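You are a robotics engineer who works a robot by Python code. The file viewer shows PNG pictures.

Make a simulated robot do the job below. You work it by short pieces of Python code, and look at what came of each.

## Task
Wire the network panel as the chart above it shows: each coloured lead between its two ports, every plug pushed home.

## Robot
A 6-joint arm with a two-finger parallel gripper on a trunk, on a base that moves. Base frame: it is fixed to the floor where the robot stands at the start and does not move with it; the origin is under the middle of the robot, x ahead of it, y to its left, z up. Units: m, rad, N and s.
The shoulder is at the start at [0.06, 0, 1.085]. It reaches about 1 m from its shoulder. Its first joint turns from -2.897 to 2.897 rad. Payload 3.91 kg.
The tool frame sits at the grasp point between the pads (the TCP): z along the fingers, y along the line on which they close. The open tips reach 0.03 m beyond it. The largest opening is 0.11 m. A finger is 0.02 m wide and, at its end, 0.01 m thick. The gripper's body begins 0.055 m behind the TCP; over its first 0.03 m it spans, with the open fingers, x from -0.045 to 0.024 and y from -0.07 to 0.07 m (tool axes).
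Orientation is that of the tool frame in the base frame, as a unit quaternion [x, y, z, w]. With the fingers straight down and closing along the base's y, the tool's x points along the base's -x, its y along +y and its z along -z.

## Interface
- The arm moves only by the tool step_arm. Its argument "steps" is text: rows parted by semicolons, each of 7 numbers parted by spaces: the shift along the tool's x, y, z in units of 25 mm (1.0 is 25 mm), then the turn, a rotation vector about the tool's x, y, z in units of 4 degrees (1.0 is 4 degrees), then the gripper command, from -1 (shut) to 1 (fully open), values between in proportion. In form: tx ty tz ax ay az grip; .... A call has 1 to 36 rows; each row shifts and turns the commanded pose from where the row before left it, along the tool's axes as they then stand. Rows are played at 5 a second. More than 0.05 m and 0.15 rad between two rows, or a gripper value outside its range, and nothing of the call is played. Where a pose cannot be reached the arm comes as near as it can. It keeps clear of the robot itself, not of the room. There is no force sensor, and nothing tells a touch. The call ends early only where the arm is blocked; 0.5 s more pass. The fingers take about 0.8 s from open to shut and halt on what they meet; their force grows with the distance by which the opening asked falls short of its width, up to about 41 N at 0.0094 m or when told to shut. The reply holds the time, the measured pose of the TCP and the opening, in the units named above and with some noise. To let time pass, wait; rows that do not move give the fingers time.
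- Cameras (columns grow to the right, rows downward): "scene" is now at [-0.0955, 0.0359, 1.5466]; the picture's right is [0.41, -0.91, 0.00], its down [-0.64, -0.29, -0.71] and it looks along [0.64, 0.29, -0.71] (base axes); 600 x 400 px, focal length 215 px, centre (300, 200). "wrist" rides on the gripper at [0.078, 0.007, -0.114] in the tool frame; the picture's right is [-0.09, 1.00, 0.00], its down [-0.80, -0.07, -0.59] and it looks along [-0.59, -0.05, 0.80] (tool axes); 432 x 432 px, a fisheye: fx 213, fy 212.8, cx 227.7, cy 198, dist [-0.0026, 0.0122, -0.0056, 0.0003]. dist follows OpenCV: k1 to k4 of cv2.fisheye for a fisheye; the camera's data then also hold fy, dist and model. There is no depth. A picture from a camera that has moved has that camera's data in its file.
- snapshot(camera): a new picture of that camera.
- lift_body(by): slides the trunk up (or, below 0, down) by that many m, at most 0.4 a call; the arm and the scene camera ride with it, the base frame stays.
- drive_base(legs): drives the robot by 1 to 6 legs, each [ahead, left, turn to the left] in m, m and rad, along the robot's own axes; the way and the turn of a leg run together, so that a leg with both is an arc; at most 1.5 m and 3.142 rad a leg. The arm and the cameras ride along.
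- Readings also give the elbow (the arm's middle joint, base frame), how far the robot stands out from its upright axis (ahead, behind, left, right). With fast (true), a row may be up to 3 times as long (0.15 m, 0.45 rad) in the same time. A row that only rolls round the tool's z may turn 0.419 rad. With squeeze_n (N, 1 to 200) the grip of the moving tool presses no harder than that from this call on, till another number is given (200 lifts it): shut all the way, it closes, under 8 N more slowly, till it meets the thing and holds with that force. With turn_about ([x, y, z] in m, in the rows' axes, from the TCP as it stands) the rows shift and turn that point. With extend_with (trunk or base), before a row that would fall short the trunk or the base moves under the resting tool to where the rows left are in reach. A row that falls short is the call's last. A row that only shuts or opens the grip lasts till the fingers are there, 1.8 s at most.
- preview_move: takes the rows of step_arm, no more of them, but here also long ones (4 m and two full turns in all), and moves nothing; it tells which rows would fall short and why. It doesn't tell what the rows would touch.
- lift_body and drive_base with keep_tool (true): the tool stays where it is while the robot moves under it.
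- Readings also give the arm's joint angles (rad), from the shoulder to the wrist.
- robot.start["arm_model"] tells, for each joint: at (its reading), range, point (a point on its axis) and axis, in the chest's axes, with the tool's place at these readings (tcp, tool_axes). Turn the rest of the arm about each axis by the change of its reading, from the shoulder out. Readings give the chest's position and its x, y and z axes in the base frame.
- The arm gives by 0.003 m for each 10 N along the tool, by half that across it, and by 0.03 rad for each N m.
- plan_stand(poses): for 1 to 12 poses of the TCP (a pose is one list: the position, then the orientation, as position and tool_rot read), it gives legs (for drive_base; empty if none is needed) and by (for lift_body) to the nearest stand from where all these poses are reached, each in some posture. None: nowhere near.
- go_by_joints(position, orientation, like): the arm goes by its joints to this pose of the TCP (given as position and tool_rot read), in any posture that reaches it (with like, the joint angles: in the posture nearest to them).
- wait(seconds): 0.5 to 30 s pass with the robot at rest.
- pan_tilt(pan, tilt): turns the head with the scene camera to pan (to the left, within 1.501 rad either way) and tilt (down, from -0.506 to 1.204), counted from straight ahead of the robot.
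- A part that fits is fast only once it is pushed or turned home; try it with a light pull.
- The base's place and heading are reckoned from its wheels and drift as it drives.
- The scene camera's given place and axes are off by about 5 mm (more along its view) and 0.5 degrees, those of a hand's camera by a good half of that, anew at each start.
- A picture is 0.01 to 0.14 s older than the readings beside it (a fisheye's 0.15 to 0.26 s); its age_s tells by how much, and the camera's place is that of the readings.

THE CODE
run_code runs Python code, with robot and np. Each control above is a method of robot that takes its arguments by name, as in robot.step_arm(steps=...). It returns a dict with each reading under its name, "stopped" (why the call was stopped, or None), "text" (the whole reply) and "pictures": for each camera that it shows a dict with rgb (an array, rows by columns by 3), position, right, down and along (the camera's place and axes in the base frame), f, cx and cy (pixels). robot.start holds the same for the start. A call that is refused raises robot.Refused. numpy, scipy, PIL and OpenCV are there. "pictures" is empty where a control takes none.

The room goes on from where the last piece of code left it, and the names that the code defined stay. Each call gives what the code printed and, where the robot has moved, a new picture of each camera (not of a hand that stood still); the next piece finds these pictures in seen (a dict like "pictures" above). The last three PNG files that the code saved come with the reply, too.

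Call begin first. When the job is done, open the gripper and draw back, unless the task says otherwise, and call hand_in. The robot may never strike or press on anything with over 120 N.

Request:
begin()

```text
The code runs in /workdir/runs/start0.
clock: 0.0
position: [-0.1632, 0.3893, 1.2696]
tool_rot: [0.001, 1.0, -0.001, 0.0]
opening: 0.11
joint angles: [-2.236, 0.304, 0.0, 1.227, 0.0, 1.611, 2.236]
elbow: [0.01, 0.065, 1.5121]
trunk travel left (down, up): [-0.5, 0.04]
robot x, y, heading: [0.0013, 0.0036, -0.0]
stands out: [0.28, 0.28, 0.46, 0.28]
chest position: [-0.0007, 0.0006, 1.086]
chest axes: [[1.0, 0.0, 0.0012], [0.0, 1.0, -0.001], [-0.0012, 0.001, 1.0]]
head pan, tilt: [0.422, 0.787]
at 0 s; pictures: scene, wrist
```

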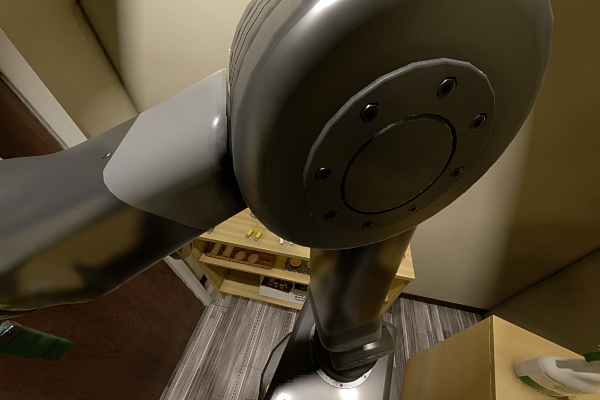

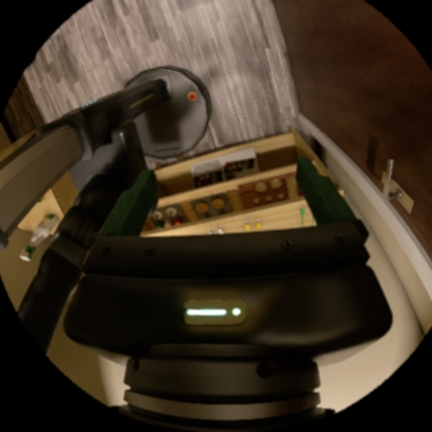

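```python
s=robot.start
for k,v in s.items():
    if k not in('pictures',): print(k, v)
for c,p in s['pictures'].items():
    print(c,{k:(v if k!='rgb' else v.shape) for k,v in p.items()})
print([m for m in dir(robot) if not m.startswith('_')])
```

```text
stopped None
text clock: 0.0
position: [-0.1632, 0.3893, 1.2696]
tool_rot: [0.001, 1.0, -0.001, 0.0]
opening: 0.11
joint angles: [-2.236, 0.304, 0.0, 1.227, 0.0, 1.611, 2.236]
elbow: [0.01, 0.065, 1.5121]
trunk travel left (down, up): [-0.5, 0.04]
robot x, y, heading: [0.0013, 0.0036, -0.0]
stands out: [0.28, 0.28, 0.46, 0.28]
chest position: [-0.0007, 0.0006, 1.086]
chest axes: [[1.0, 0.0, 0.0012], [0.0, 1.0, -0.001], [-0.0012, 0.001, 1.0]]
head pan, tilt: [0.422, 0.787]
clock 0.0
position [-0.1632, 0.3893, 1.2696]
tool_rot [0.001, 1.0, -0.001, 0.0]
opening 0.11
joint angles [-2.236, 0.304, 0.0, 1.227, 0.0, 1.611, 2.236]
elbow [0.01, 0.065, 1.5121]
trunk travel left (down, up) [-0.5, 0.04]
robot x, y, heading [0.0013, 0.0036, -0.0]
stands out [0.28, 0.28, 0.46, 0.28]
chest position [-0.0007, 0.0006, 1.086]
chest axes [[1.0, 0.0, 0.0012], [0.0, 1.0, -0.001], [-0.0012, 0.001, 1.0]]
head pan, tilt [0.422, 0.787]
arm_model {'at': [-2.23646, 0.30421, 0.0, 1.22679, 0.0, 1.61042, 2.23664], 'range': [[-2.86234, 2.86234], [-1.46608, 2.05949], [0.0, 0.0], [0.03491, 2.6529], [-2.86234, 2.86234], [-2.00713, 2.00713], [-3.00197, 3.00197]], 'point': [[0.0611, -0.0009, -0.18], [0.0613, -0.0011, 0.0], [0.0376, 0.0291, 0.1232], [0.0117, 0.0622, 0.4254], [-0.0606, 0.1543, 0.3802], [-0.1605, 0.3869, 0.3903], [-0.1606, 0.387, 0.3203]], 'axis': [[-0.0012, 0.001, -1.0], [-0.7865, -0.6177, 0.0003], [0.0, 0.0, 0.0], [-0.7865, -0.6177, 0.0003], [-0.6171, 0.7858, 0.0414], [-0.7864, -0.6177, 0.0004], [-0.0014, 0.0011, -1.0]], 'slides': [False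, False, False, False, False, False, False], 'tcp': [-0.1608, 0.3871, 0.1853], 'tool_axes': [[-1.0, 0.0, 0.0014], [0.0, 1.0, 0.0011], [-0.0014, 0.0011, -1.0]]}
scene {'position': array([-0.0955,  0.0359,  1.5466]), 'right': array([ 0.4105, -0.9118,  0.0015]), 'down': array([-0.6449, -0.2915, -0.7065]), 'along': array([ 0.6446,  0.2891, -0.7077]), 'f': 214.8, 'cx': 300.0, 'cy': 200.0, 'age_s': 0.033, 'rgb': (400, 600, 3)}
wrist {'position': array([-0.2418,  0.3963,  1.3831]), 'right': array([ 0.088 ,  0.9961, -0.0016]), 'down': array([ 0.7999, -0.0698,  0.5959]), 'along': array([ 0.5935, -0.0537, -0.803 ]), 'f': 213.0, 'cx': 227.7, 'cy': 198.0, 'fy': 212.8, 'dist': array([-0.0026,  0.0122, -0.0056,  0.0003]), 'model': 'fisheye', 'age_s': 0.233, 'rgb': (432, 432, 3)}
['Refused', 'start']
at 0 s; pictures: none, as the robot has not moved
```

```python
import numpy as np, cv2
from PIL import Image
from scipy.spatial.transform import Rotation as R
np.set_printoptions(precision=4, suppress=True, linewidth=150)
def save(im,name,scale=1):
    if isinstance(im,dict): im=im['rgb']
    im=np.asarray(im)
    if scale!=1: im=cv2.resize(im,None,fx=scale,fy=scale,interpolation=cv2.INTER_CUBIC)
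    Image.fromarray(im.astype(np.uint8)).save(name)
ims=[]
for pan,tilt in [(-0.6,0.4),(-1.3,0.4),(1.4,0.4),(-0.2,0.1)]:
    r=robot.pan_tilt(pan=pan,tilt=tilt)
    print(r['pictures'].keys())
    if 'scene' not in r['pictures']: r=robot.snapshot(camera='scene')
    ims.append(r['pictures']['scene']['rgb'])
save(np.vstack([np.hstack(ims[:2]),np.hstack(ims[2:])]),'a.png')
print(r['text'])
```

```text
dict_keys([])
dict_keys([])
dict_keys([])
dict_keys([])
taken
at 8 s; pictures: scene, wrist, a.png
```

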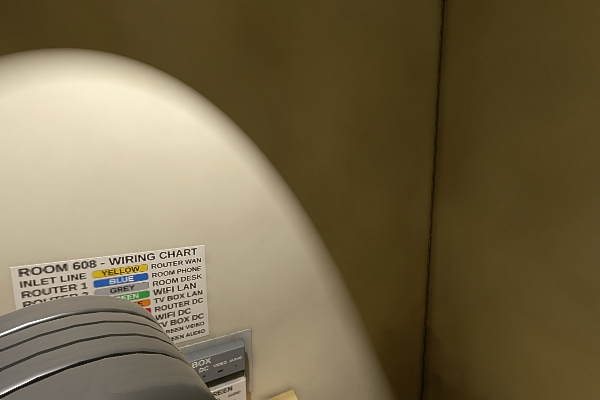

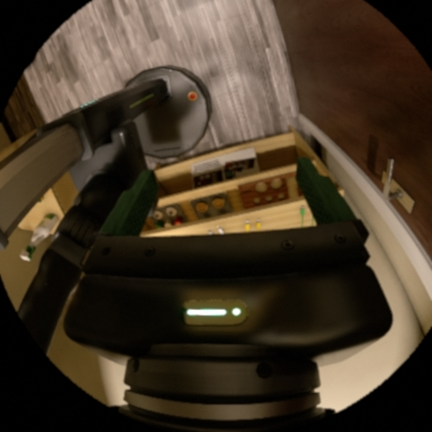

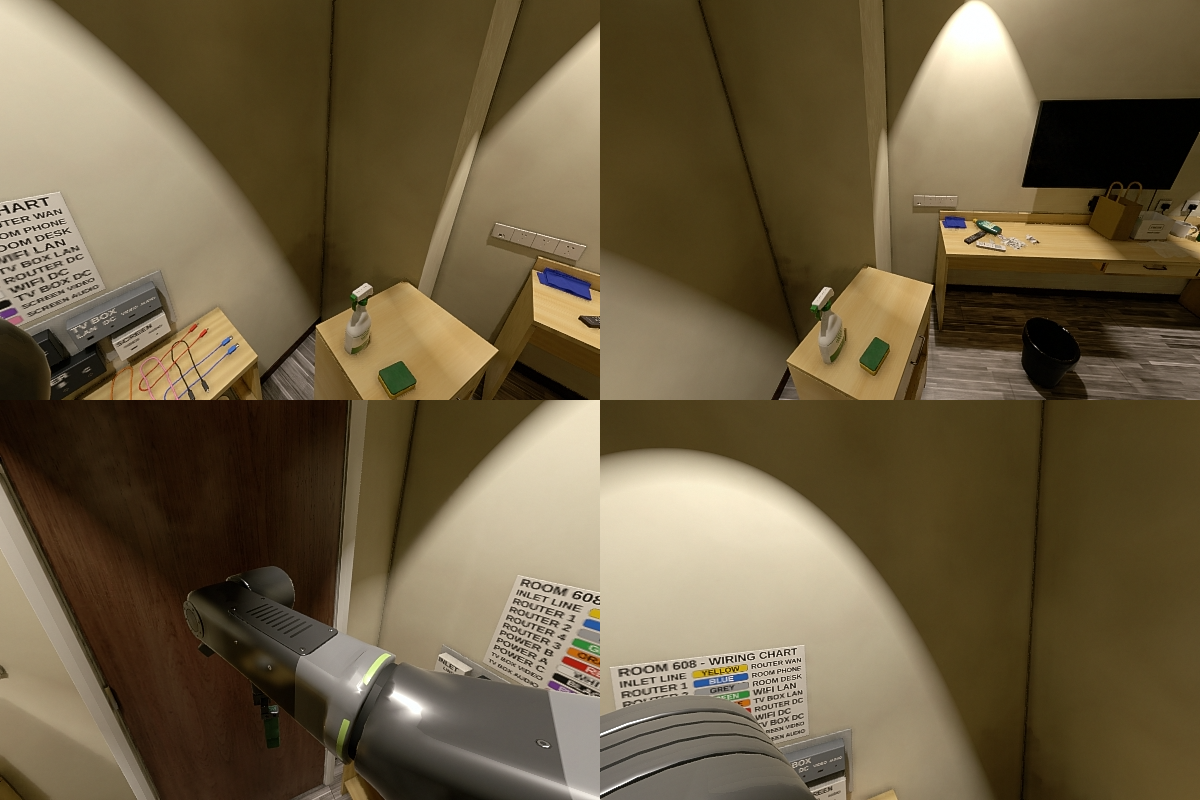

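```python
am=robot.start['arm_model']
Q0=np.array(am['at']); QR=np.array(am['range']); JP=np.array(am['point']); JA=np.array(am['axis'])
M0=np.eye(4); M0[:3,:3]=np.array(am['tool_axes']).T; M0[:3,3]=am['tcp']
u,_,vt=np.linalg.svd(M0[:3,:3]); M0[:3,:3]=u@vt
def fk_chest(q,allp=False):
    T=np.eye(4); pts=[]
    for i in range(7):
        pts.append(T[:3,:3]@JP[i]+T[:3,3])
        if np.linalg.norm(JA[i])<.5: continue
        a=JA[i]/np.linalg.norm(JA[i]); Ri=R.from_rotvec(a*(q[i]-Q0[i])).as_matrix()
        E=np.eye(4); E[:3,:3]=Ri; E[:3,3]=JP[i]-Ri@JP[i]; T=T@E
    T=T@M0
    return (T,np.array(pts)) if allp else T
T,pts=fk_chest([0,0,0,0,0,0,0],True); print(T,pts)
T,pts=fk_chest([0,0.3,0,1.2,0,1.6,0],True); print(T,pts)
def ray(p,u,v):
    if p.get('model')=='fisheye':
        x=(u-p['cx'])/p['f']; y=(v-p['cy'])/p['fy']; td=np.hypot(x,y); th=td; k=p['dist']
        for _ in range(10): th=td/(1+k[0]*th**2+k[1]*th**4+k[2]*th**6+k[3]*th**8)
        s=np.sin(th)/max(td,1e-9); d=np.array([x*s,y*s,np.cos(th)])
    else:
        d=np.array([(u-p['cx'])/p['f'],(v-p['cy'])/p['f'],1.]); d/=np.linalg.norm(d)
    return d[0]*np.array(p['right'])+d[1]*np.array(p['down'])+d[2]*np.array(p['along'])
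def proj(p,X):
    X=np.asarray(X,float); d=X-p['position']
    x=d@p['right']; y=d@p['down']; z=d@p['along']
    if p.get('model')=='fisheye':
        r=np.hypot(x,y); th=np.arctan2(r,z); k=p['dist']
        td=th*(1+k[0]*th**2+k[1]*th**4+k[2]*th**6+k[3]*th**8); s=td/np.maximum(r,1e-12)
        return np.stack([p['cx']+p['f']*x*s,p['cy']+p['fy']*y*s],-1)
    return np.stack([p['cx']+p['f']*x/z,p['cy']+p['f']*y/z],-1)
def onz(p,u,v,z):
    d=ray(p,u,v); return p['position']+d*(z-p['position'][2])/d[2]
def tri(obs):
    A=np.zeros((3,3)); b=np.zeros(3)
    for p,u,v in obs:
        d=ray(p,u,v); M=np.eye(3)-np.outer(d,d); A+=M; b+=M@p['position']
    X=np.linalg.solve(A,b)
    return X,[np.round(proj(p,X)-[u,v],1) for p,u,v in obs]
S0=robot.start['pictures']['scene']; W0=robot.start['pictures']['wrist']
print(onz(S0,300,310,0),onz(S0,222,290,0),onz(S0,402,292,0),onz(S0,485,312,0))
print(tri([(S0,250,233),(W0,248,227)]),tri([(S0,259,236),(W0,259,226)]))
```

```text
[[ 1.     -0.0002  0.0012  0.0624]
 [ 0.0002  1.     -0.0009 -0.0672]
 [-0.0012  0.0009  1.      0.9949]
 [ 0.      0.      0.      1.    ]] [[ 0.0611 -0.0009 -0.18  ]
 [ 0.0613 -0.0011  0.    ]
 [ 0.0614 -0.0012  0.129 ]
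 [ 0.0118 -0.0014  0.4301]
 [ 0.0619 -0.0016  0.5452]
 [ 0.0622 -0.0669  0.7899]
 [ 0.0623 -0.067   0.8599]]
[[-0.9992 -0.0002  0.0404  0.512 ]
 [-0.0001  1.      0.0011 -0.0663]
 [-0.0404  0.0011 -0.9992  0.1958]
 [ 0.      0.      0.      1.    ]] [[ 0.0611 -0.0009 -0.18  ]
 [ 0.0613 -0.0011  0.    ]
 [ 0.0995 -0.0011  0.1233]
 [ 0.1411 -0.0014  0.4255]
 [ 0.2594 -0.0014  0.3836]
 [ 0.5037 -0.0665  0.4006]
 [ 0.5065 -0.0664  0.3307]]
[0.3591 0.2381 0.    ] [0.2515 0.8029 0.    ] [ 0.7675 -0.3758  0.    ] [ 0.8569 -0.8968  0.    ]
(array([0.2839, 0.4213, 0.8538]), [array([0.1, 0.6]), array([0.4, 0.6])]) (array([0.3685, 0.4582, 0.7409]), [array([-1.4, -4.2]), array([-3.2, -3.6])])
at 8 s; pictures: none, as the robot has not moved
```

```python
import time
ST={'r':robot.start,'grip':1.0}
def upd(r):
    if 'position' in r: ST['r']=r
    return r
def cur():
    r=ST['r']; return np.array(r['position'],float), R.from_quat(r['tool_rot'])
def rows_for(way,start=None,vmax=0.04,wmax=0.12,grip=None):
    p,Q=start if start is not None else cur(); rows=[]
    g=ST['grip'] if grip is None else grip
    for w in way:
        p1,Q1=np.array(w[0],float),w[1]
        if len(w)>2: g=w[2]
        rv=(Q.inv()*Q1).as_rotvec()
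        n=max(1,int(np.ceil(max(np.linalg.norm(p1-p)/vmax,np.linalg.norm(rv)/wmax)-1e-9)))
        dp=(p1-p)/n
        for i in range(n):
            t=Q.inv().apply(dp)/0.025; a=np.degrees(rv/n)/4
            rows.append(list(t)+list(a)+[g]); Q=Q*R.from_rotvec(rv/n); p=p+dp
    return rows
def fmt(rows): return '; '.join(' '.join('%.4f'%x for x in r) for r in rows)
def brief(r):
    print('t',r.get('clock'),'p',r.get('position'),'open',r.get('opening'),'q',r.get('joint angles'),'stopped',r.get('stopped'))
def play(rows,**kw):
    for i in range(0,len(rows),36):
        r=upd(robot.step_arm(steps=fmt(rows[i:i+36]),**kw)); ST['grip']=rows[min(i+35,len(rows)-1)][6]
        if r['stopped']: print('STOPPED',r['text']); break
    return r
def snap(c='wrist'):
    return robot.snapshot(camera=c)['pictures'][c]
p,Q=cur(); ax=np.array([0.06,0,0]); way=[]
a0=np.arctan2(p[1],p[0]-0.06); r0=np.hypot(p[1],p[0]-0.06)
for k in range(1,13):
    da=-k/12*2.9; rr=r0+(0.38-r0)*min(1,k/4)
    way.append((ax+[rr*np.cos(a0+da),rr*np.sin(a0+da),p[2]],R.from_euler('z',da*0.5)*Q))
rows=rows_for(way,vmax=0.048); print(len(rows))
print(robot.preview_move(steps=fmt(rows[:36]))['text'])
```

```text
27
every row is in reach
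at 8 s; pictures: scene, wrist
```

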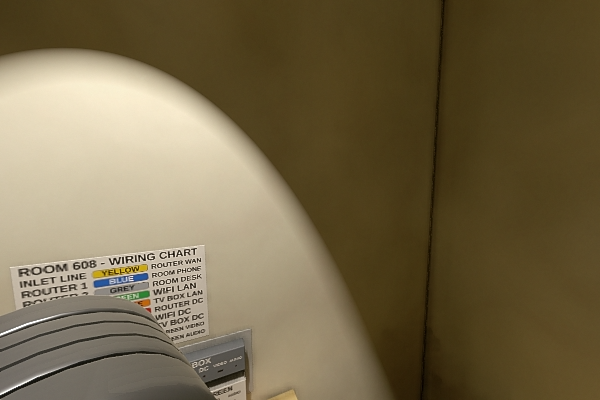

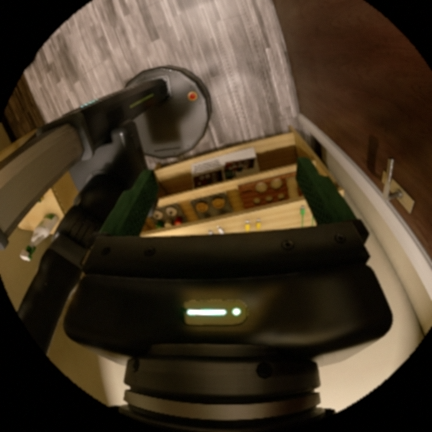

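```python
r=play(rows); print(r['text']); print(r['pictures'].keys())
r=upd(robot.pan_tilt(pan=0.45,tilt=0.6))
S=snap('scene'); save(S,'a.png',2)
```

```text
clock: 14.0
position: [0.3245, -0.2725, 1.2675]
tool_rot: [0.661, 0.75, -0.001, -0.004]
opening: 0.11
joint angles: [0.628, 0.148, 0.0, 1.407, 0.002, 1.592, 0.817]
elbow: [0.0734, -0.004, 1.5187]
joints allow a turn about the tool's z of: [2.094, -3.84]
trunk travel left (down, up): [-0.5, 0.04]
robot x, y, heading: [0.0013, 0.0036, -0.0]
stands out: [0.409, 0.28, 0.28, 0.324]
chest position: [0.0002, -0.0005, 1.0853]
chest axes: [[1.0, 0.0, -0.0002], [0.0, 1.0, 0.0005], [0.0002, -0.0005, 1.0]]
head pan, tilt: [-0.201, 0.098]
dict_keys([])
at 15 s; pictures: scene, wrist, a.png
```

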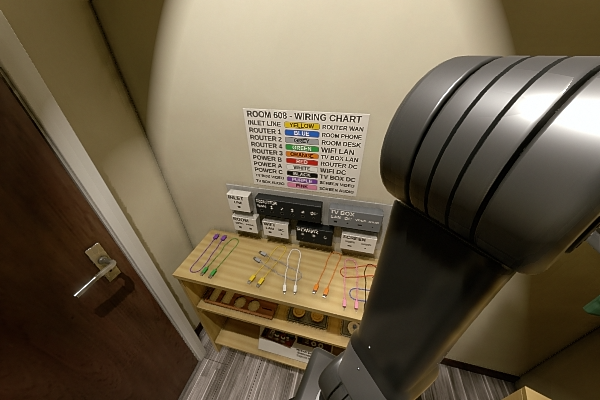

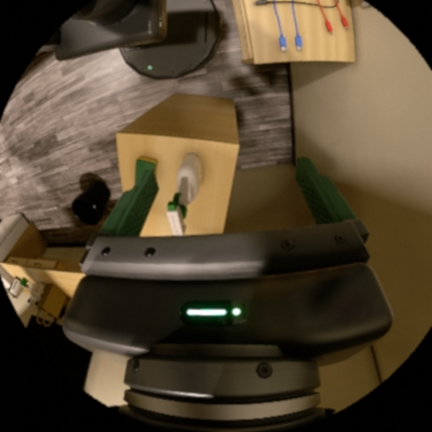

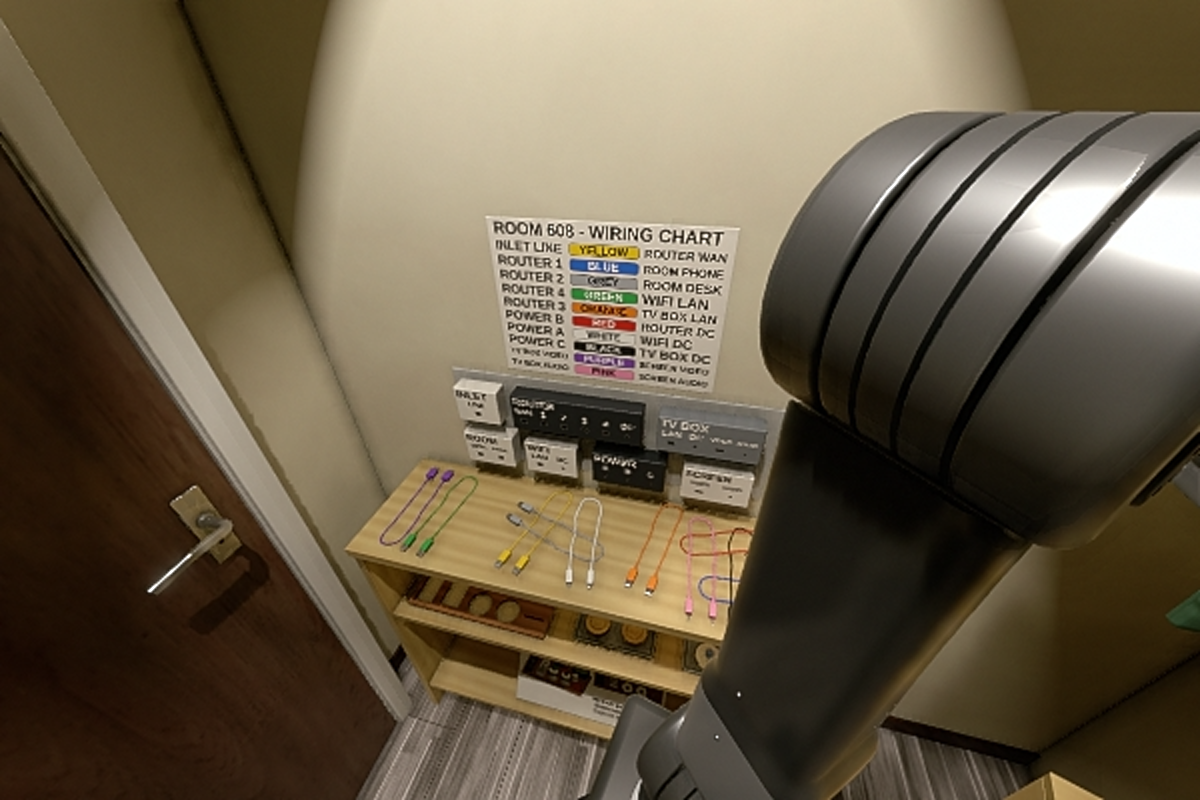

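```python
import pickle
PICS=[]
def shot(c='wrist'):
    p=snap(c); p['cam']=c; p['read']={k:v for k,v in ST['r'].items() if k not in('pictures','text')}; PICS.append(p); return p
PSI=np.radians(10); RW=R.from_euler('z',PSI)
def ori(yaw,tilt,roll=0):  # degrees, base frame
    return R.from_euler('z',yaw,degrees=True)*R.from_euler('x',roll,degrees=True)*R.from_euler('y',-tilt,degrees=True)*R.from_quat([0,1,0,0])
def go(p,Q,**kw):
    k2={k:kw.pop(k) for k in list(kw) if k in('vmax','wmax','grip')}
    return play(rows_for([(p,Q)],**k2),**kw)
ims=[]
for y in (-0.05,0.2,0.45):
    r=go(RW.apply([0.46,y,1.12]),ori(10,0)); brief(r)
    robot.wait(seconds=0.5); ims.append(shot()['rgb'])
save(np.hstack(ims),'a.png',1.4)
```

```text
t 18.8 p [0.4631, 0.0286, 1.1199] open 0.11 q [-0.234, 0.314, 0.0, 1.653, -0.003, 1.173, 0.068] stopped None
t 21.6 p [0.4187, 0.2765, 1.1219] open 0.11 q [-0.801, 0.41, 0.0, 1.518, -0.003, 1.21, 0.625] stopped None
t 24.0 p [0.3719, 0.5238, 1.1194] open 0.11 q [-1.14, 0.749, 0.0, 0.986, -0.002, 1.403, 0.963] stopped None
at 24 s; pictures: scene, wrist, a.png
```

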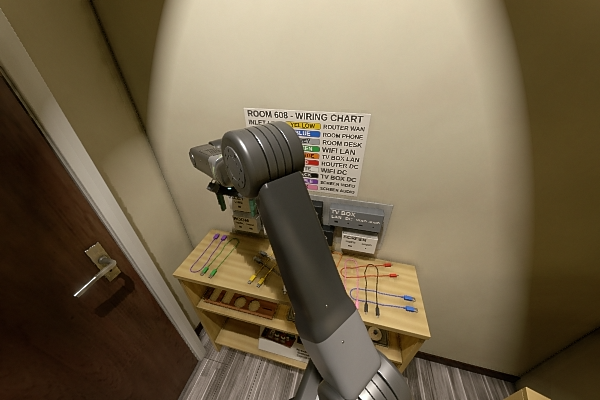

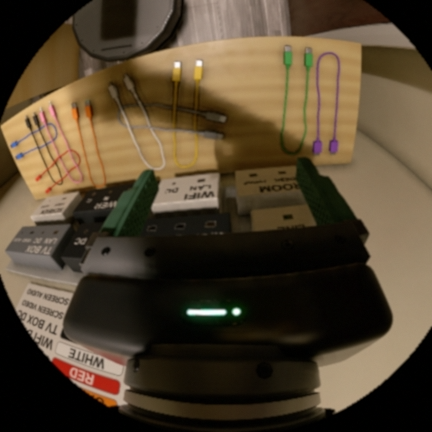

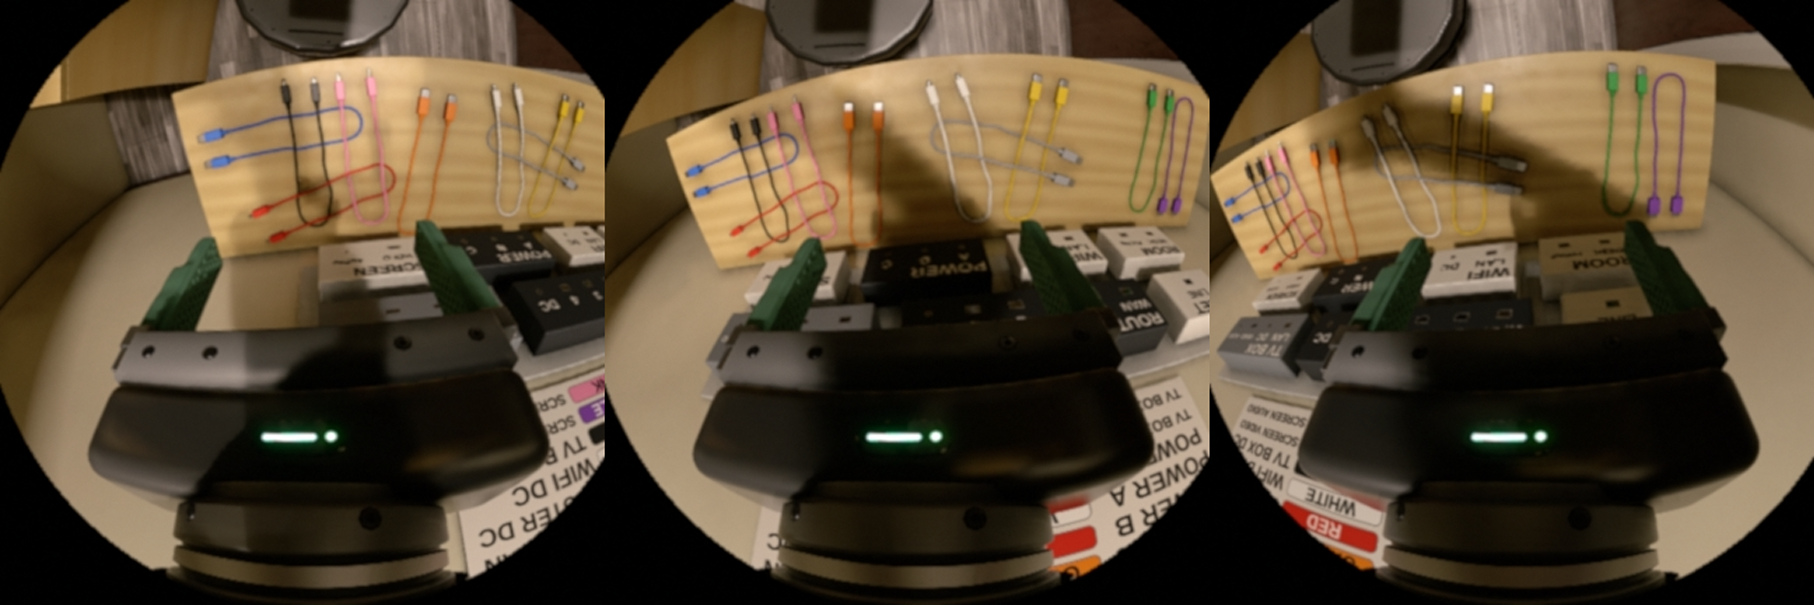

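```python
A,B,C=PICS[-3:]
def t3(*l):
    obs=[(p,(u-off)/1.4,v/1.4) for (p,off),uv in zip(((A,0),(B,605),(C,1210)),l) if uv for u,v in [uv]]
    X,e=tri(obs); return RW.inv().apply(X),e
print('orange',t3((424,106),(849,117),(1316,154)))
print('yellow',t3((565,105),(1035,92),(1458,105)))
print('green',t3(None,(1152,98),(1613,82)))
print('blue',t3((213,135),(696,170),(1231,203)))
print('corner FR',t3((173,94),(667,139),(1211,181)))
print('corner BR',t3((213,258),(720,268),(1257,279)))
for nm,(u,v) in dict(FL=(1715,62),BL=(1704,228)).items(): print(nm,RW.inv().apply(onz(C,(u-1210)/1.4,v/1.4,0.84)))
print('wifi corner',t3((545,229),(1007,234),(1430,252)))
```

```text
orange (array([0.4124, 0.0998, 0.8079]), [array([-0.5, -1.7]), array([0.9, 0.5]), array([-0.2,  1. ])])
yellow (array([0.3884, 0.36  , 0.8138]), [array([-0.5,  2.3]), array([ 0.6, -0.8]), array([-0.7, -1.9])])
green (array([0.3739, 0.5719, 0.8105]), [array([0. , 0.7]), array([-0.1, -0.8])])
blue (array([ 0.4327, -0.2023,  0.8067]), [array([0.2, 0.8]), array([-0. ,  0.8]), array([-0.2, -1.1])])
corner FR (array([ 0.3588, -0.2494,  0.8096]), [array([0.6, 1.6]), array([0.1, 1.6]), array([-0.7, -2.2])])
corner BR (array([ 0.6459, -0.2594,  0.7986]), [array([ 0.8, -0.2]), array([-1.6,  0.5]), array([ 0.8, -0.3])])
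FL [0.3312 0.7146 0.84  ]
BL [0.5945 0.7297 0.84  ]
wifi corner (array([0.5792, 0.3012, 0.8859]), [array([ 0.5, -0.4]), array([-0.9,  1. ]), array([ 0.4, -0.4])])
at 24 s; pictures: none, as the robot has not moved
```

```python
r=go([0.40,0.0,1.15],ori(0,0)); brief(r)
r=upd(robot.drive_base(legs=[[-0.06,0.22,0.0],[0,0,0.172]])); print(r['text'])
rs=[upd(robot.wait(seconds=0.5)) for i in range(8)]
for r in rs: print(r['position'],r['tool_rot'],r['joint angles'],r['chest position'],r['robot x, y, heading'])
```

```text
t 28.3 p [0.4032, -0.0017, 1.1499] open 0.11 q [-0.185, 0.141, 0.0, 1.756, 0.002, 1.248, 0.183] stopped None
clock: 30.8
position: [0.3356, 0.2878, 1.1507]
tool_rot: [-0.086, 0.996, 0.0, -0.002]
opening: 0.11
joint angles: [-0.185, 0.141, 0.0, 1.756, 0.0, 1.248, 0.183]
elbow: [0.0128, 0.2344, 1.5162]
trunk travel left (down, up): [-0.5, 0.04]
robot x, y, heading: [-0.0655, 0.2224, 0.167]
stands out: [0.447, 0.28, 0.28, 0.28]
chest position: [-0.0615, 0.222, 1.0852]
chest axes: [[0.9857, 0.1684, -0.0003], [-0.1684, 0.9857, -0.0001], [0.0003, 0.0001, 1.0]]
head pan, tilt: [0.45, 0.6]
[0.3357, 0.2874, 1.1508] [-0.085, 0.996, 0.0, -0.003] [-0.183, 0.141, 0.0, 1.756, 0.002, 1.248, 0.183] [-0.0615, 0.2221, 1.0852] [-0.0655, 0.2224, 0.167]
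[0.3357, 0.2874, 1.1508] [-0.085, 0.996, 0.0, -0.003] [-0.183, 0.141, 0.0, 1.756, 0.002, 1.248, 0.183] [-0.0615, 0.2221, 1.0852] [-0.0655, 0.2224, 0.167]
[0.3357, 0.2875, 1.1508] [-0.085, 0.996, 0.0, -0.003] [-0.183, 0.141, 0.0, 1.756, 0.002, 1.248, 0.183] [-0.0615, 0.2221, 1.0852] [-0.0655, 0.2224, 0.167]
[0.3357, 0.2875, 1.1508] [-0.085, 0.996, 0.0, -0.003] [-0.183, 0.141, 0.0, 1.756, 0.002, 1.248, 0.183] [-0.0615, 0.2221, 1.0852] [-0.0655, 0.2224, 0.167]
[0.3357, 0.2875, 1.1508] [-0.085, 0.996, 0.0, -0.003] [-0.183, 0.141, 0.0, 1.756, 0.002, 1.248, 0.183] [-0.0615, 0.2221, 1.0852] [-0.0655, 0.2224, 0.167]
[0.3357, 0.2875, 1.1508] [-0.085, 0.996, 0.0, -0.003] [-0.183, 0.141, 0.0, 1.756, 0.002, 1.248, 0.183] [-0.0615, 0.2221, 1.0852] [-0.0655, 0.2224, 0.167]
[0.3357, 0.2875, 1.1508] [-0.085, 0.996, 0.0, -0.003] [-0.183, 0.141, 0.0, 1.756, 0.002, 1.248, 0.183] [-0.0615, 0.2221, 1.0852] [-0.0655, 0.2224, 0.167]
[0.3357, 0.2875, 1.1508] [-0.085, 0.996, 0.0, -0.003] [-0.183, 0.141, 0.0, 1.756, 0.002, 1.248, 0.183] [-0.0615, 0.2221, 1.0852] [-0.0655, 0.2224, 0.167]
at 35 s; pictures: scene, wrist
```

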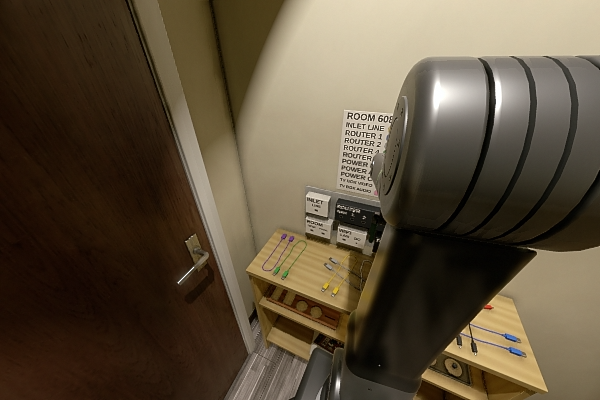

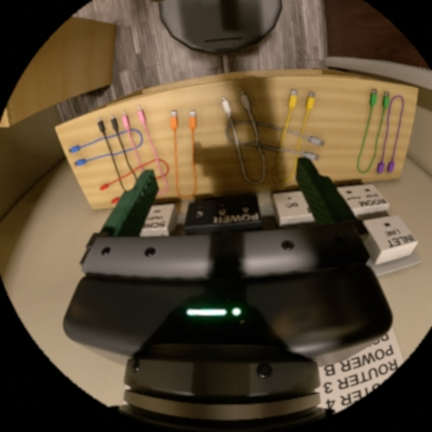

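```python
out=[]
for i in range(8):
    s=1 if i%2==0 else -1
    r=upd(robot.step_arm(steps=f'0 {s*0.8} 0 0 0 0 1'))
    a=(r['position'],r['tool_rot'],r['joint angles'])
    r=upd(robot.wait(seconds=0.5))
    print(a,r['position'],r['tool_rot'],r['clock'])
```

```text
([0.3324, 0.3075, 1.1504], [-0.085, 0.996, -0.001, -0.003], [-0.243, 0.145, 0.0, 1.754, 0.0, 1.248, 0.241]) [0.3325, 0.3072, 1.1505] [-0.085, 0.996, 0.0, -0.003] 36.0
([0.3365, 0.287, 1.1511], [-0.085, 0.996, 0.0, -0.003], [-0.183, 0.143, 0.0, 1.752, 0.002, 1.25, 0.182]) [0.3365, 0.2871, 1.151] [-0.085, 0.996, 0.0, -0.003] 37.2
([0.3323, 0.3076, 1.1494], [-0.085, 0.996, -0.001, -0.003], [-0.243, 0.143, 0.0, 1.754, 0.0, 1.248, 0.241]) [0.3322, 0.3072, 1.1494] [-0.085, 0.996, 0.0, -0.003] 38.3
([0.3357, 0.2872, 1.1507], [-0.085, 0.996, 0.001, -0.003], [-0.185, 0.143, 0.0, 1.756, 0.003, 1.248, 0.183]) [0.3354, 0.2868, 1.1495] [-0.085, 0.996, 0.0, -0.003] 39.5
([0.3328, 0.306, 1.1495], [-0.085, 0.996, -0.001, -0.003], [-0.243, 0.143, 0.0, 1.754, 0.0, 1.248, 0.243]) [0.333, 0.3059, 1.1495] [-0.085, 0.996, 0.0, -0.003] 40.6
([0.3347, 0.287, 1.1503], [-0.085, 0.996, 0.001, -0.002], [-0.182, 0.14, 0.0, 1.756, 0.003, 1.25, 0.182]) [0.335, 0.2871, 1.1504] [-0.085, 0.996, 0.0, -0.003] 41.7
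([0.3326, 0.3067, 1.1497], [-0.085, 0.996, -0.001, -0.003], [-0.243, 0.143, 0.0, 1.754, 0.0, 1.248, 0.243]) [0.3327, 0.3065, 1.1497] [-0.085, 0.996, 0.0, -0.003] 42.7
([0.336, 0.2879, 1.1499], [-0.085, 0.996, 0.0, -0.003], [-0.183, 0.143, 0.0, 1.756, 0.002, 1.246, 0.182]) [0.336, 0.2879, 1.1498] [-0.085, 0.996, 0.0, -0.003] 44.0
at 44 s; pictures: scene, wrist
```

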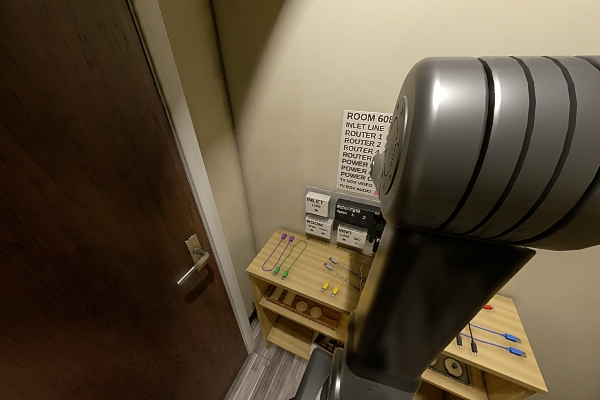

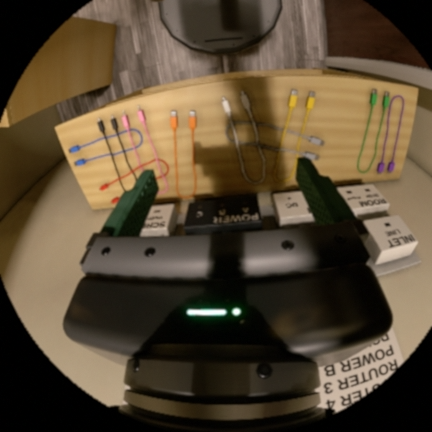

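```python
ims=[]
for y in (0.45,0.24,0.03):
    r=go(RW.apply([0.47,y,1.03]),ori(10,50)); brief(r)
    upd(robot.wait(seconds=0.5)); ims.append(shot()['rgb'][::-1,::-1])
save(np.vstack([i[170:400] for i in ims]),'a.png',2.5)
```

```text
t 46.4 p [0.3848, 0.5238, 1.0294] open 0.11 q [-0.578, 0.543, 0.0, 2.121, -2.162, 0.524, 2.62] stopped None
t 48.7 p [0.4054, 0.3991, 1.031] open 0.11 q [-0.131, 0.445, 0.0, 2.204, -2.848, 0.389, 2.95] stopped None
t 49.7 p [0.4062, 0.3942, 1.0315] open 0.11 q [-0.112, 0.44, 0.0, 2.204, -2.883, 0.382, 2.969] stopped None
at 50 s; pictures: scene, wrist, a.png
```

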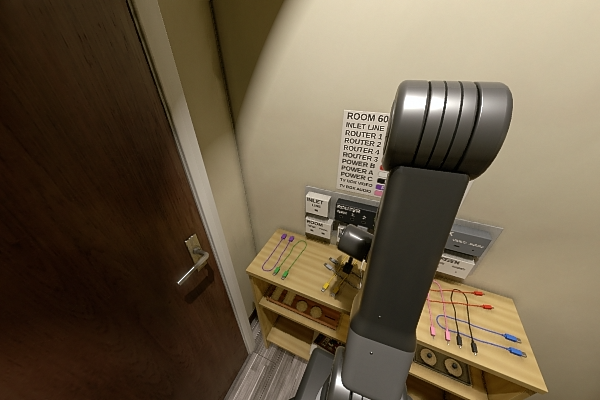

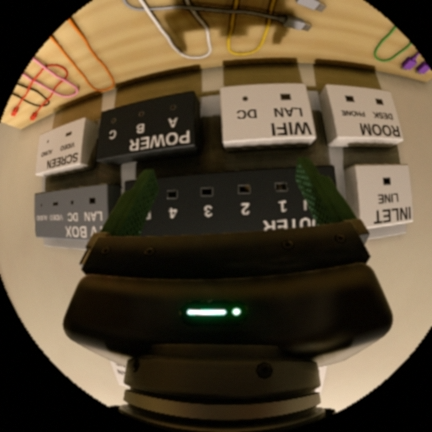

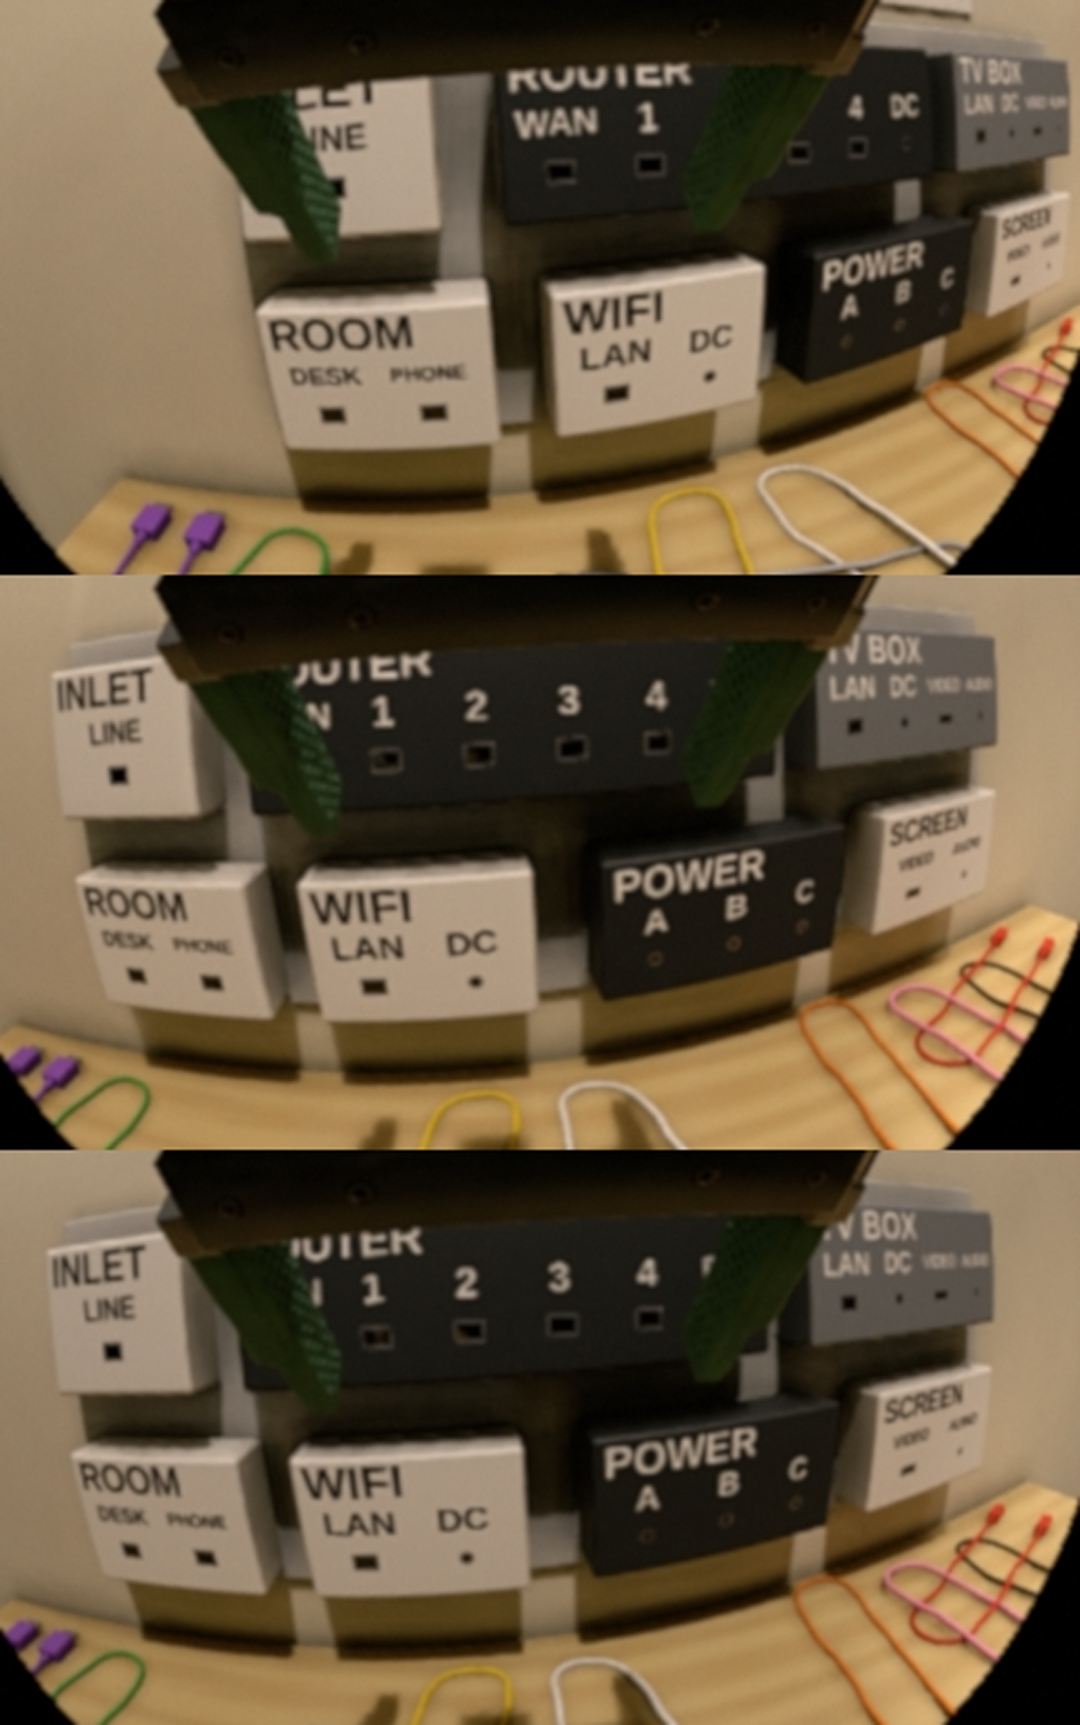

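```python
print(ST['r']['text'])
def chestT(dz=0):
    r=ST['r']; T=np.eye(4); A_=np.array(r['chest axes']).T; u,_,vt=np.linalg.svd(A_); T[:3,:3]=u@vt; T[:3,3]=np.array(r['chest position'])+[0,0,dz]; return T
ACT=[0,1,3,4,5,6]
def ik(p,Q,q0,dz=0,it=60):
    Tc=np.linalg.inv(chestT(dz)); pt=Tc[:3,:3]@p+Tc[:3,3]; Rt=Tc[:3,:3]@Q.as_matrix(); q=np.array(q0,float)
    for _ in range(it):
        T=np.eye(4); ax=[];pp=[]
        for i in ACT:
            a=JA[i]/np.linalg.norm(JA[i]); ax.append(T[:3,:3]@a); pp.append(T[:3,:3]@JP[i]+T[:3,3])
            Ri=cv2.Rodrigues(a*(q[i]-Q0[i]))[0]; E=np.eye(4); E[:3,:3]=Ri; E[:3,3]=JP[i]-Ri@JP[i]; T=T@E
        T=T@M0
        e=np.r_[pt-T[:3,3],R.from_matrix(Rt@T[:3,:3].T).as_rotvec()*0.3]
        if np.linalg.norm(e)<1e-5: break
        J=np.array([np.r_[np.cross(a,T[:3,3]-o),a*0.3] for a,o in zip(ax,pp)]).T
        dq=J.T@np.linalg.solve(J@J.T+1e-5*np.eye(6),e); dq*=min(1,0.3/np.abs(dq).max()); q[ACT]+=dq
    return q,np.linalg.norm(e)
for zc in (0.95,0.85,0.75):
  dz=zc-1.085; print('chest',zc)
  for nm,pw,yaw,tilt in [('ins low c',[0.54,0.28,0.90],0,40),('ins low L',[0.54,0.54,0.90],0,40),('ins up R',[0.54,-0.06,1.0],0,40),('look',[0.46,0.28,0.95],0,45),('pick fwd',[0.38,0.28,0.83],0,40),('pick green',[0.39,0.58,0.83],180,40),('pick yel',[0.4,0.37,0.83],180,40),('pick orange',[0.42,0.1,0.83],-180,40),('pick blue',[0.43,-0.18,0.83],-90,40)]:
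    az=np.arctan2(pw[1]-0.23,pw[0])
    q,e=ik(RW.apply(pw),ori(yaw+10,tilt),[-az,0.4,0,1.6,0,0.8,az-np.radians(yaw)],dz); print('  ',nm,q.round(2),round(e,4))
```

```text
clock: 50.2
position: [0.4064, 0.3946, 1.0315]
tool_rot: [-0.076, 0.904, 0.03, 0.421]
opening: 0.11
joint angles: [-0.112, 0.44, 0.0, 2.204, -2.88, 0.382, 2.967]
elbow: [0.1282, 0.2706, 1.4972]
trunk travel left (down, up): [-0.5, 0.04]
robot x, y, heading: [-0.0655, 0.2224, 0.167]
stands out: [0.519, 0.28, 0.28, 0.28]
chest position: [-0.0592, 0.2223, 1.0859]
chest axes: [[0.9858, 0.1677, -0.0006], [-0.1677, 0.9858, -0.0002], [0.0005, 0.0003, 1.0]]
head pan, tilt: [0.45, 0.6]
chest 0.95
   ins low c [ 0.01  0.49  0.    1.98 -2.69  0.03  2.67] 0.0098
   ins low L [-0.76  0.68  0.    1.73 -1.21  0.49  1.79] 0.0
   ins up R [ 0.54  0.47  0.    1.44  0.55  0.69 -0.88] 0.0
   look [ 0.05  0.23  0.    2.16 -2.9   0.03  2.86] 0.0188
   pick fwd [-0.44  0.47  0.    2.24  0.92 -0.35 -0.54] 0.0
   pick green [-0.74  0.96  0.    1.15  0.44  1.59 -2.53] 0.0
   pick yel [-0.41  0.83  0.    1.47  0.26  1.5  -2.84] 0.0
   pick orange [ 0.12  0.86  0.    1.48 -0.08  1.5   3.05] 0.0
   pick blue [ 0.59  0.8   0.    1.78 -1.39  0.57  2.2 ] 0.0
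chest 0.85
   ins low c [-0.29  0.3   0.    1.89 -0.6   0.33  0.8 ] 0.0
   ins low L [-0.8   0.53  0.    1.59 -0.84  0.67  1.38] 0.0
   ins up R [ 0.53  0.37  0.    1.29  0.44  0.9  -0.71] 0.0
   look [-0.37  0.04  0.    2.06 -0.74  0.38  0.97] 0.0
   pick fwd [ 0.05  0.11  0.    2.34 -2.86 -0.01  2.81] 0.0123
   pick green [-0.74  0.82  0.    1.09  0.45  1.77 -2.44] 0.0
   pick yel [-0.41  0.66  0.    1.42  0.26  1.71 -2.78] 0.0
   pick orange [ 0.12  0.7   0.    1.42 -0.08  1.72  3.04] 0.0
   pick blue [ 0.54  0.62  0.    1.71 -1.03  0.69  1.81] 0.0
chest 0.75
   ins low c [-0.32  0.18  0.    1.67 -0.33  0.65  0.51] 0.0
   ins low L [-0.82  0.43  0.    1.41 -0.65  0.89  1.12] 0.0
   ins up R [ 0.53  0.34  0.    1.08  0.37  1.13 -0.59] 0.0
   look [-0.41 -0.07  0.    1.81 -0.44  0.71  0.64] 0.0
   pick fwd [-0.5  -0.12  0.    2.2  -0.66  0.52  0.98] 0.0
   pick green [-0.74  0.71  0.    0.97  0.48  1.97 -2.34] 0.0
   pick yel [-0.41  0.53  0.    1.3   0.28  1.95 -2.72] 0.0
   pick orange [ 0.12  0.57  0.    1.3  -0.08  1.96  3.02] 0.0
   pick blue [ 0.52  0.48  0.    1.56 -0.81  0.88  1.51] 0.0
at 50 s; pictures: none, as the robot has not moved
```

```python
r=go(RW.apply([0.45,0.47,1.05]),ori(10,45)); brief(r)
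r=go(RW.apply([0.43,0.45,1.15]),ori(10,0)); brief(r)
r=go(RW.apply([0.43,0.25,1.15]),ori(10,0)); brief(r)
if abs(r['joint angles'][4])<1:
    r=upd(robot.lift_body(by=-0.285,keep_tool=True)); print(r['text'])
```

```text
t 51.5 p [0.364, 0.5425, 1.0498] open 0.11 q [-0.716, 0.478, 0.0, 2.091, -1.709, 0.483, 2.274] stopped None
t 53.4 p [0.3425, 0.5172, 1.1506] open 0.11 q [-0.67, 0.374, 0.0, 1.482, -0.002, 1.286, 0.663] stopped None
t 54.9 p [0.3819, 0.3186, 1.1481] open 0.11 q [-0.222, 0.253, 0.0, 1.637, 0.002, 1.25, 0.215] stopped None
clock: 59.1
position: [0.3822, 0.319, 1.1484]
tool_rot: [-0.087, 0.996, -0.002, 0.001]
opening: 0.11
joint angles: [-0.223, 0.19, 0.0, 1.018, -0.003, 1.934, 0.218]
elbow: [0.0274, 0.2404, 1.2716]
out of reach, approached as far as the arm can: row 1
trunk travel left (down, up): [-0.255, 0.285]
robot x, y, heading: [-0.0655, 0.2224, 0.167]
stands out: [0.497, 0.28, 0.28, 0.28]
chest position: [-0.0601, 0.221, 0.8409]
chest axes: [[0.9858, 0.1677, -0.0004], [-0.1677, 0.9858, -0.0001], [0.0004, 0.0002, 1.0]]
head pan, tilt: [0.45, 0.6]
at 59 s; pictures: scene, wrist
```

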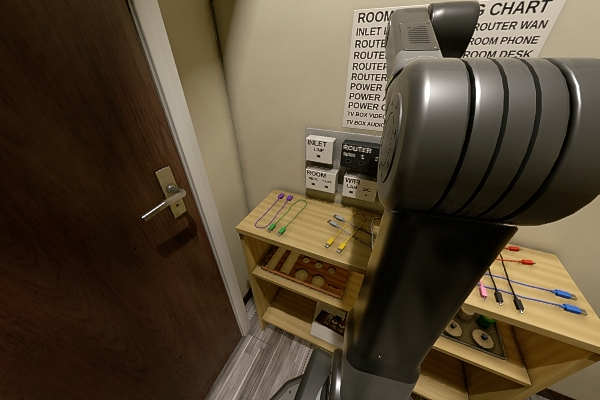

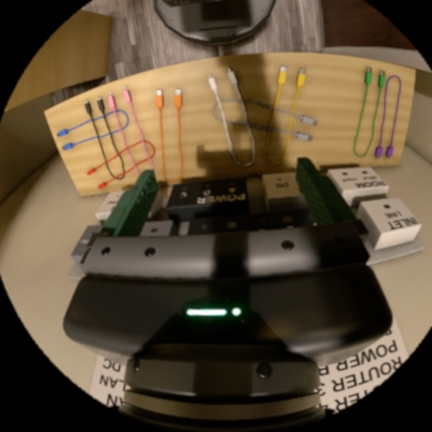

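```python
def TT(p,Q):
    T=np.eye(4); T[:3,:3]=Q.as_matrix() if isinstance(Q,R) else Q; T[:3,3]=p; return T
def RQ(T): return R.from_matrix(T[:3,:3])
inv=np.linalg.inv
TW=TT([0,0,0],RW)   # wall frame in base
def camT(p):
    A_=np.array([p['right'],p['down'],p['along']]).T; u,_,vt=np.linalg.svd(A_); return TT(p['position'],u@vt)
Ms=[inv(TT(p['read']['position'],R.from_quat(p['read']['tool_rot'])))@camT(p) for p in PICS]
for m in Ms: print(m[:3,3],RQ(m).as_rotvec())
MNOM=TT(np.mean([m[:3,3] for m in Ms],0),R.from_matrix([m[:3,:3] for m in Ms]).mean())
def meas():
    p,Q=cur(); return inv(TW)@TT(p,Q)
ST['cmd']=meas(); LOG=[]
def dT(A_,B_):  # B relative to A: mm, mrad, wall axes
    return np.r_[(B_[:3,3]-A_[:3,3])*1e3,(RQ(B_)*RQ(A_).inv()).as_rotvec()*1e3]
def fmt(rows): return '; '.join(' '.join('%.5f'%x for x in r) for r in rows)
def apply_rows(T,rows):
    for r in rows: T=T@TT(np.array(r[:3])*0.025,R.from_rotvec(np.radians(np.array(r[3:6])*4)))
    return T
class Short(Exception): pass
def run(rows,check=True,**kw):
    for i in range(0,len(rows),36):
        ch=rows[i:i+36]
        r=upd(robot.step_arm(steps=fmt(ch),**kw)); ST['grip']=ch[-1][6]
        ST['cmd']=apply_rows(ST['cmd'],ch)
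        if r['stopped'] or 'out of reach' in r['text'] or 'short' in r['text'] or 'block' in r['text']:
            print('!!',r['text']); ST['lastcmd']=ST['cmd']; ST['cmd']=meas(); raise Short()
    LOG.append((ST['cmd'].copy(),meas(),r['joint angles']))
    return r
def mkrows(Ts,vmax=0.04,wmax=0.12,grip=None):
    return rows_for([(T[:3,3],RQ(T)) for T in Ts],start=(ST['cmd'][:3,3].copy(),RQ(ST['cmd'])),vmax=vmax,wmax=wmax,grip=grip)
def qpath(rows):
    q=np.array(ST['r']['joint angles']); T=ST['cmd']; qs=[]
    for r in rows:
        T=apply_rows(T,[r]); Tb=TW@T; q,e=ik(Tb[:3,3],RQ(Tb),q); qs.append(np.r_[q,e])
    return np.array(qs)
def okpath(rows,verbose=True):
    qs=qpath(rows); ok=True
    for j in ACT:
        if qs[:,j].min()<QR[j,0]+0.03 or qs[:,j].max()>QR[j,1]-0.03: ok=False
    if qs[:,7].max()>1e-3 or qs[:,5].min()<0.15: ok=False
    if not ok and verbose: print('path problem',qs.min(0).round(2),qs.max(0).round(2))
    return ok
def mv(*Ts,vmax=0.04,wmax=0.12,grip=None,chk=True,**kw):
    rows=mkrows(Ts,vmax,wmax,grip)
    if chk and not okpath(rows): raise Short()
    return run(rows,**kw)
def P(x,y,z,yaw=0,tilt=0,roll=0): return TT([x,y,z],ori(yaw,tilt,roll))
def err(): return dT(ST['cmd'],meas()).round(1)
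def shot(c='wrist',wait=0.5):
    if wait: upd(robot.wait(seconds=wait))
    p=snap(c); p['cam']=c; p['read']={k:v for k,v in ST['r'].items() if k not in('pictures','text')}
    p['cmd']=ST['cmd'].copy(); p['Tcam']=inv(TW)@camT(p)
    if c=='wrist': p['Tm']=p['Tcam']@inv(MNOM)
    p['id']=len(PICS); PICS.append(p); return p
CAL=[]
for (x,y,z,yaw,tilt) in [(0.50,0.25,1.03,0,35),(0.51,0.38,1.03,0,40),(0.51,0.50,1.03,0,40),(0.52,0.50,0.93,0,40),(0.52,0.37,0.93,0,40),(0.52,0.20,0.93,0,40),(0.52,0.02,0.93,0,40),(0.52,0.0,1.03,0,40),(0.52,0.14,1.03,0,40)]:
    r=mv(P(x,y,z,yaw,tilt)); p=shot(); CAL.append(p); print(err(),r['joint angles'],r['chest position'])
save(np.vstack([np.hstack([p['rgb'][::-1,::-1][180:432] for p in CAL[i:i+3]]) for i in (0,3,6)]),'a.png',1.4)
```

```text
[ 0.0785  0.0072 -0.1142] [-0.4893 -0.5274  1.5961]
[ 0.0793  0.0066 -0.115 ] [-0.48   -0.5249  1.5944]
[ 0.0772  0.0066 -0.1143] [-0.4817 -0.5251  1.5967]
[ 0.0783  0.0059 -0.1136] [-0.4821 -0.5234  1.598 ]
[ 0.0784  0.0066 -0.1135] [-0.4818 -0.5275  1.5986]
[ 0.0786  0.0066 -0.1139] [-0.4834 -0.5277  1.5954]
[-1.8  1.3  0.2  7.8 -1.6  0.1] [-0.257, 0.075, 0.0, 1.599, -0.18, 0.878, 0.326] [-0.0603, 0.2209, 0.8409]
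[-1.7  2.   0.3  3.5 -0.9 -2.7] [-0.585, 0.152, 0.0, 1.607, -0.496, 0.831, 0.817] [-0.0603, 0.2212, 0.8409]
[-1.1  1.   0.9  3.3 -2.8 -2.8] [-0.805, 0.297, 0.0, 1.454, -0.6, 0.951, 1.049] [-0.0612, 0.2216, 0.8401]
[-1.2  2.2  1.   2.8 -0.9 -0.9] [-0.777, 0.398, 0.0, 1.644, -0.763, 0.707, 1.269] [-0.0611, 0.2217, 0.8401]
[-1.8  2.   0.2  4.7 -1.  -0.2] [-0.529, 0.257, 0.0, 1.815, -0.674, 0.539, 1.019] [-0.0612, 0.2213, 0.8401]
[-0.7  2.9  0.1  3.3 -2.8 -2.8] [-0.112, 0.19, 0.0, 1.808, -0.143, 0.449, 0.213] [-0.0601, 0.2235, 0.8409]
[ 0.1  1.7 -1.7  3.3 -2.8 -2.8] [0.384, 0.302, 0.0, 1.569, 0.419, 0.651, -0.642] [-0.06, 0.2231, 0.8409]
[-0.9  2.1 -2.   3.3 -2.8 -2.8] [0.426, 0.241, 0.0, 1.365, 0.351, 0.916, -0.555] [-0.06, 0.2231, 0.8409]
[-1.6  2.3 -1.4  3.3 -2.8 -2.8] [0.054, 0.113, 0.0, 1.552, 0.054, 0.778, -0.08] [-0.0602, 0.2234, 0.8409]
at 77 s; pictures: scene, wrist, a.png
```

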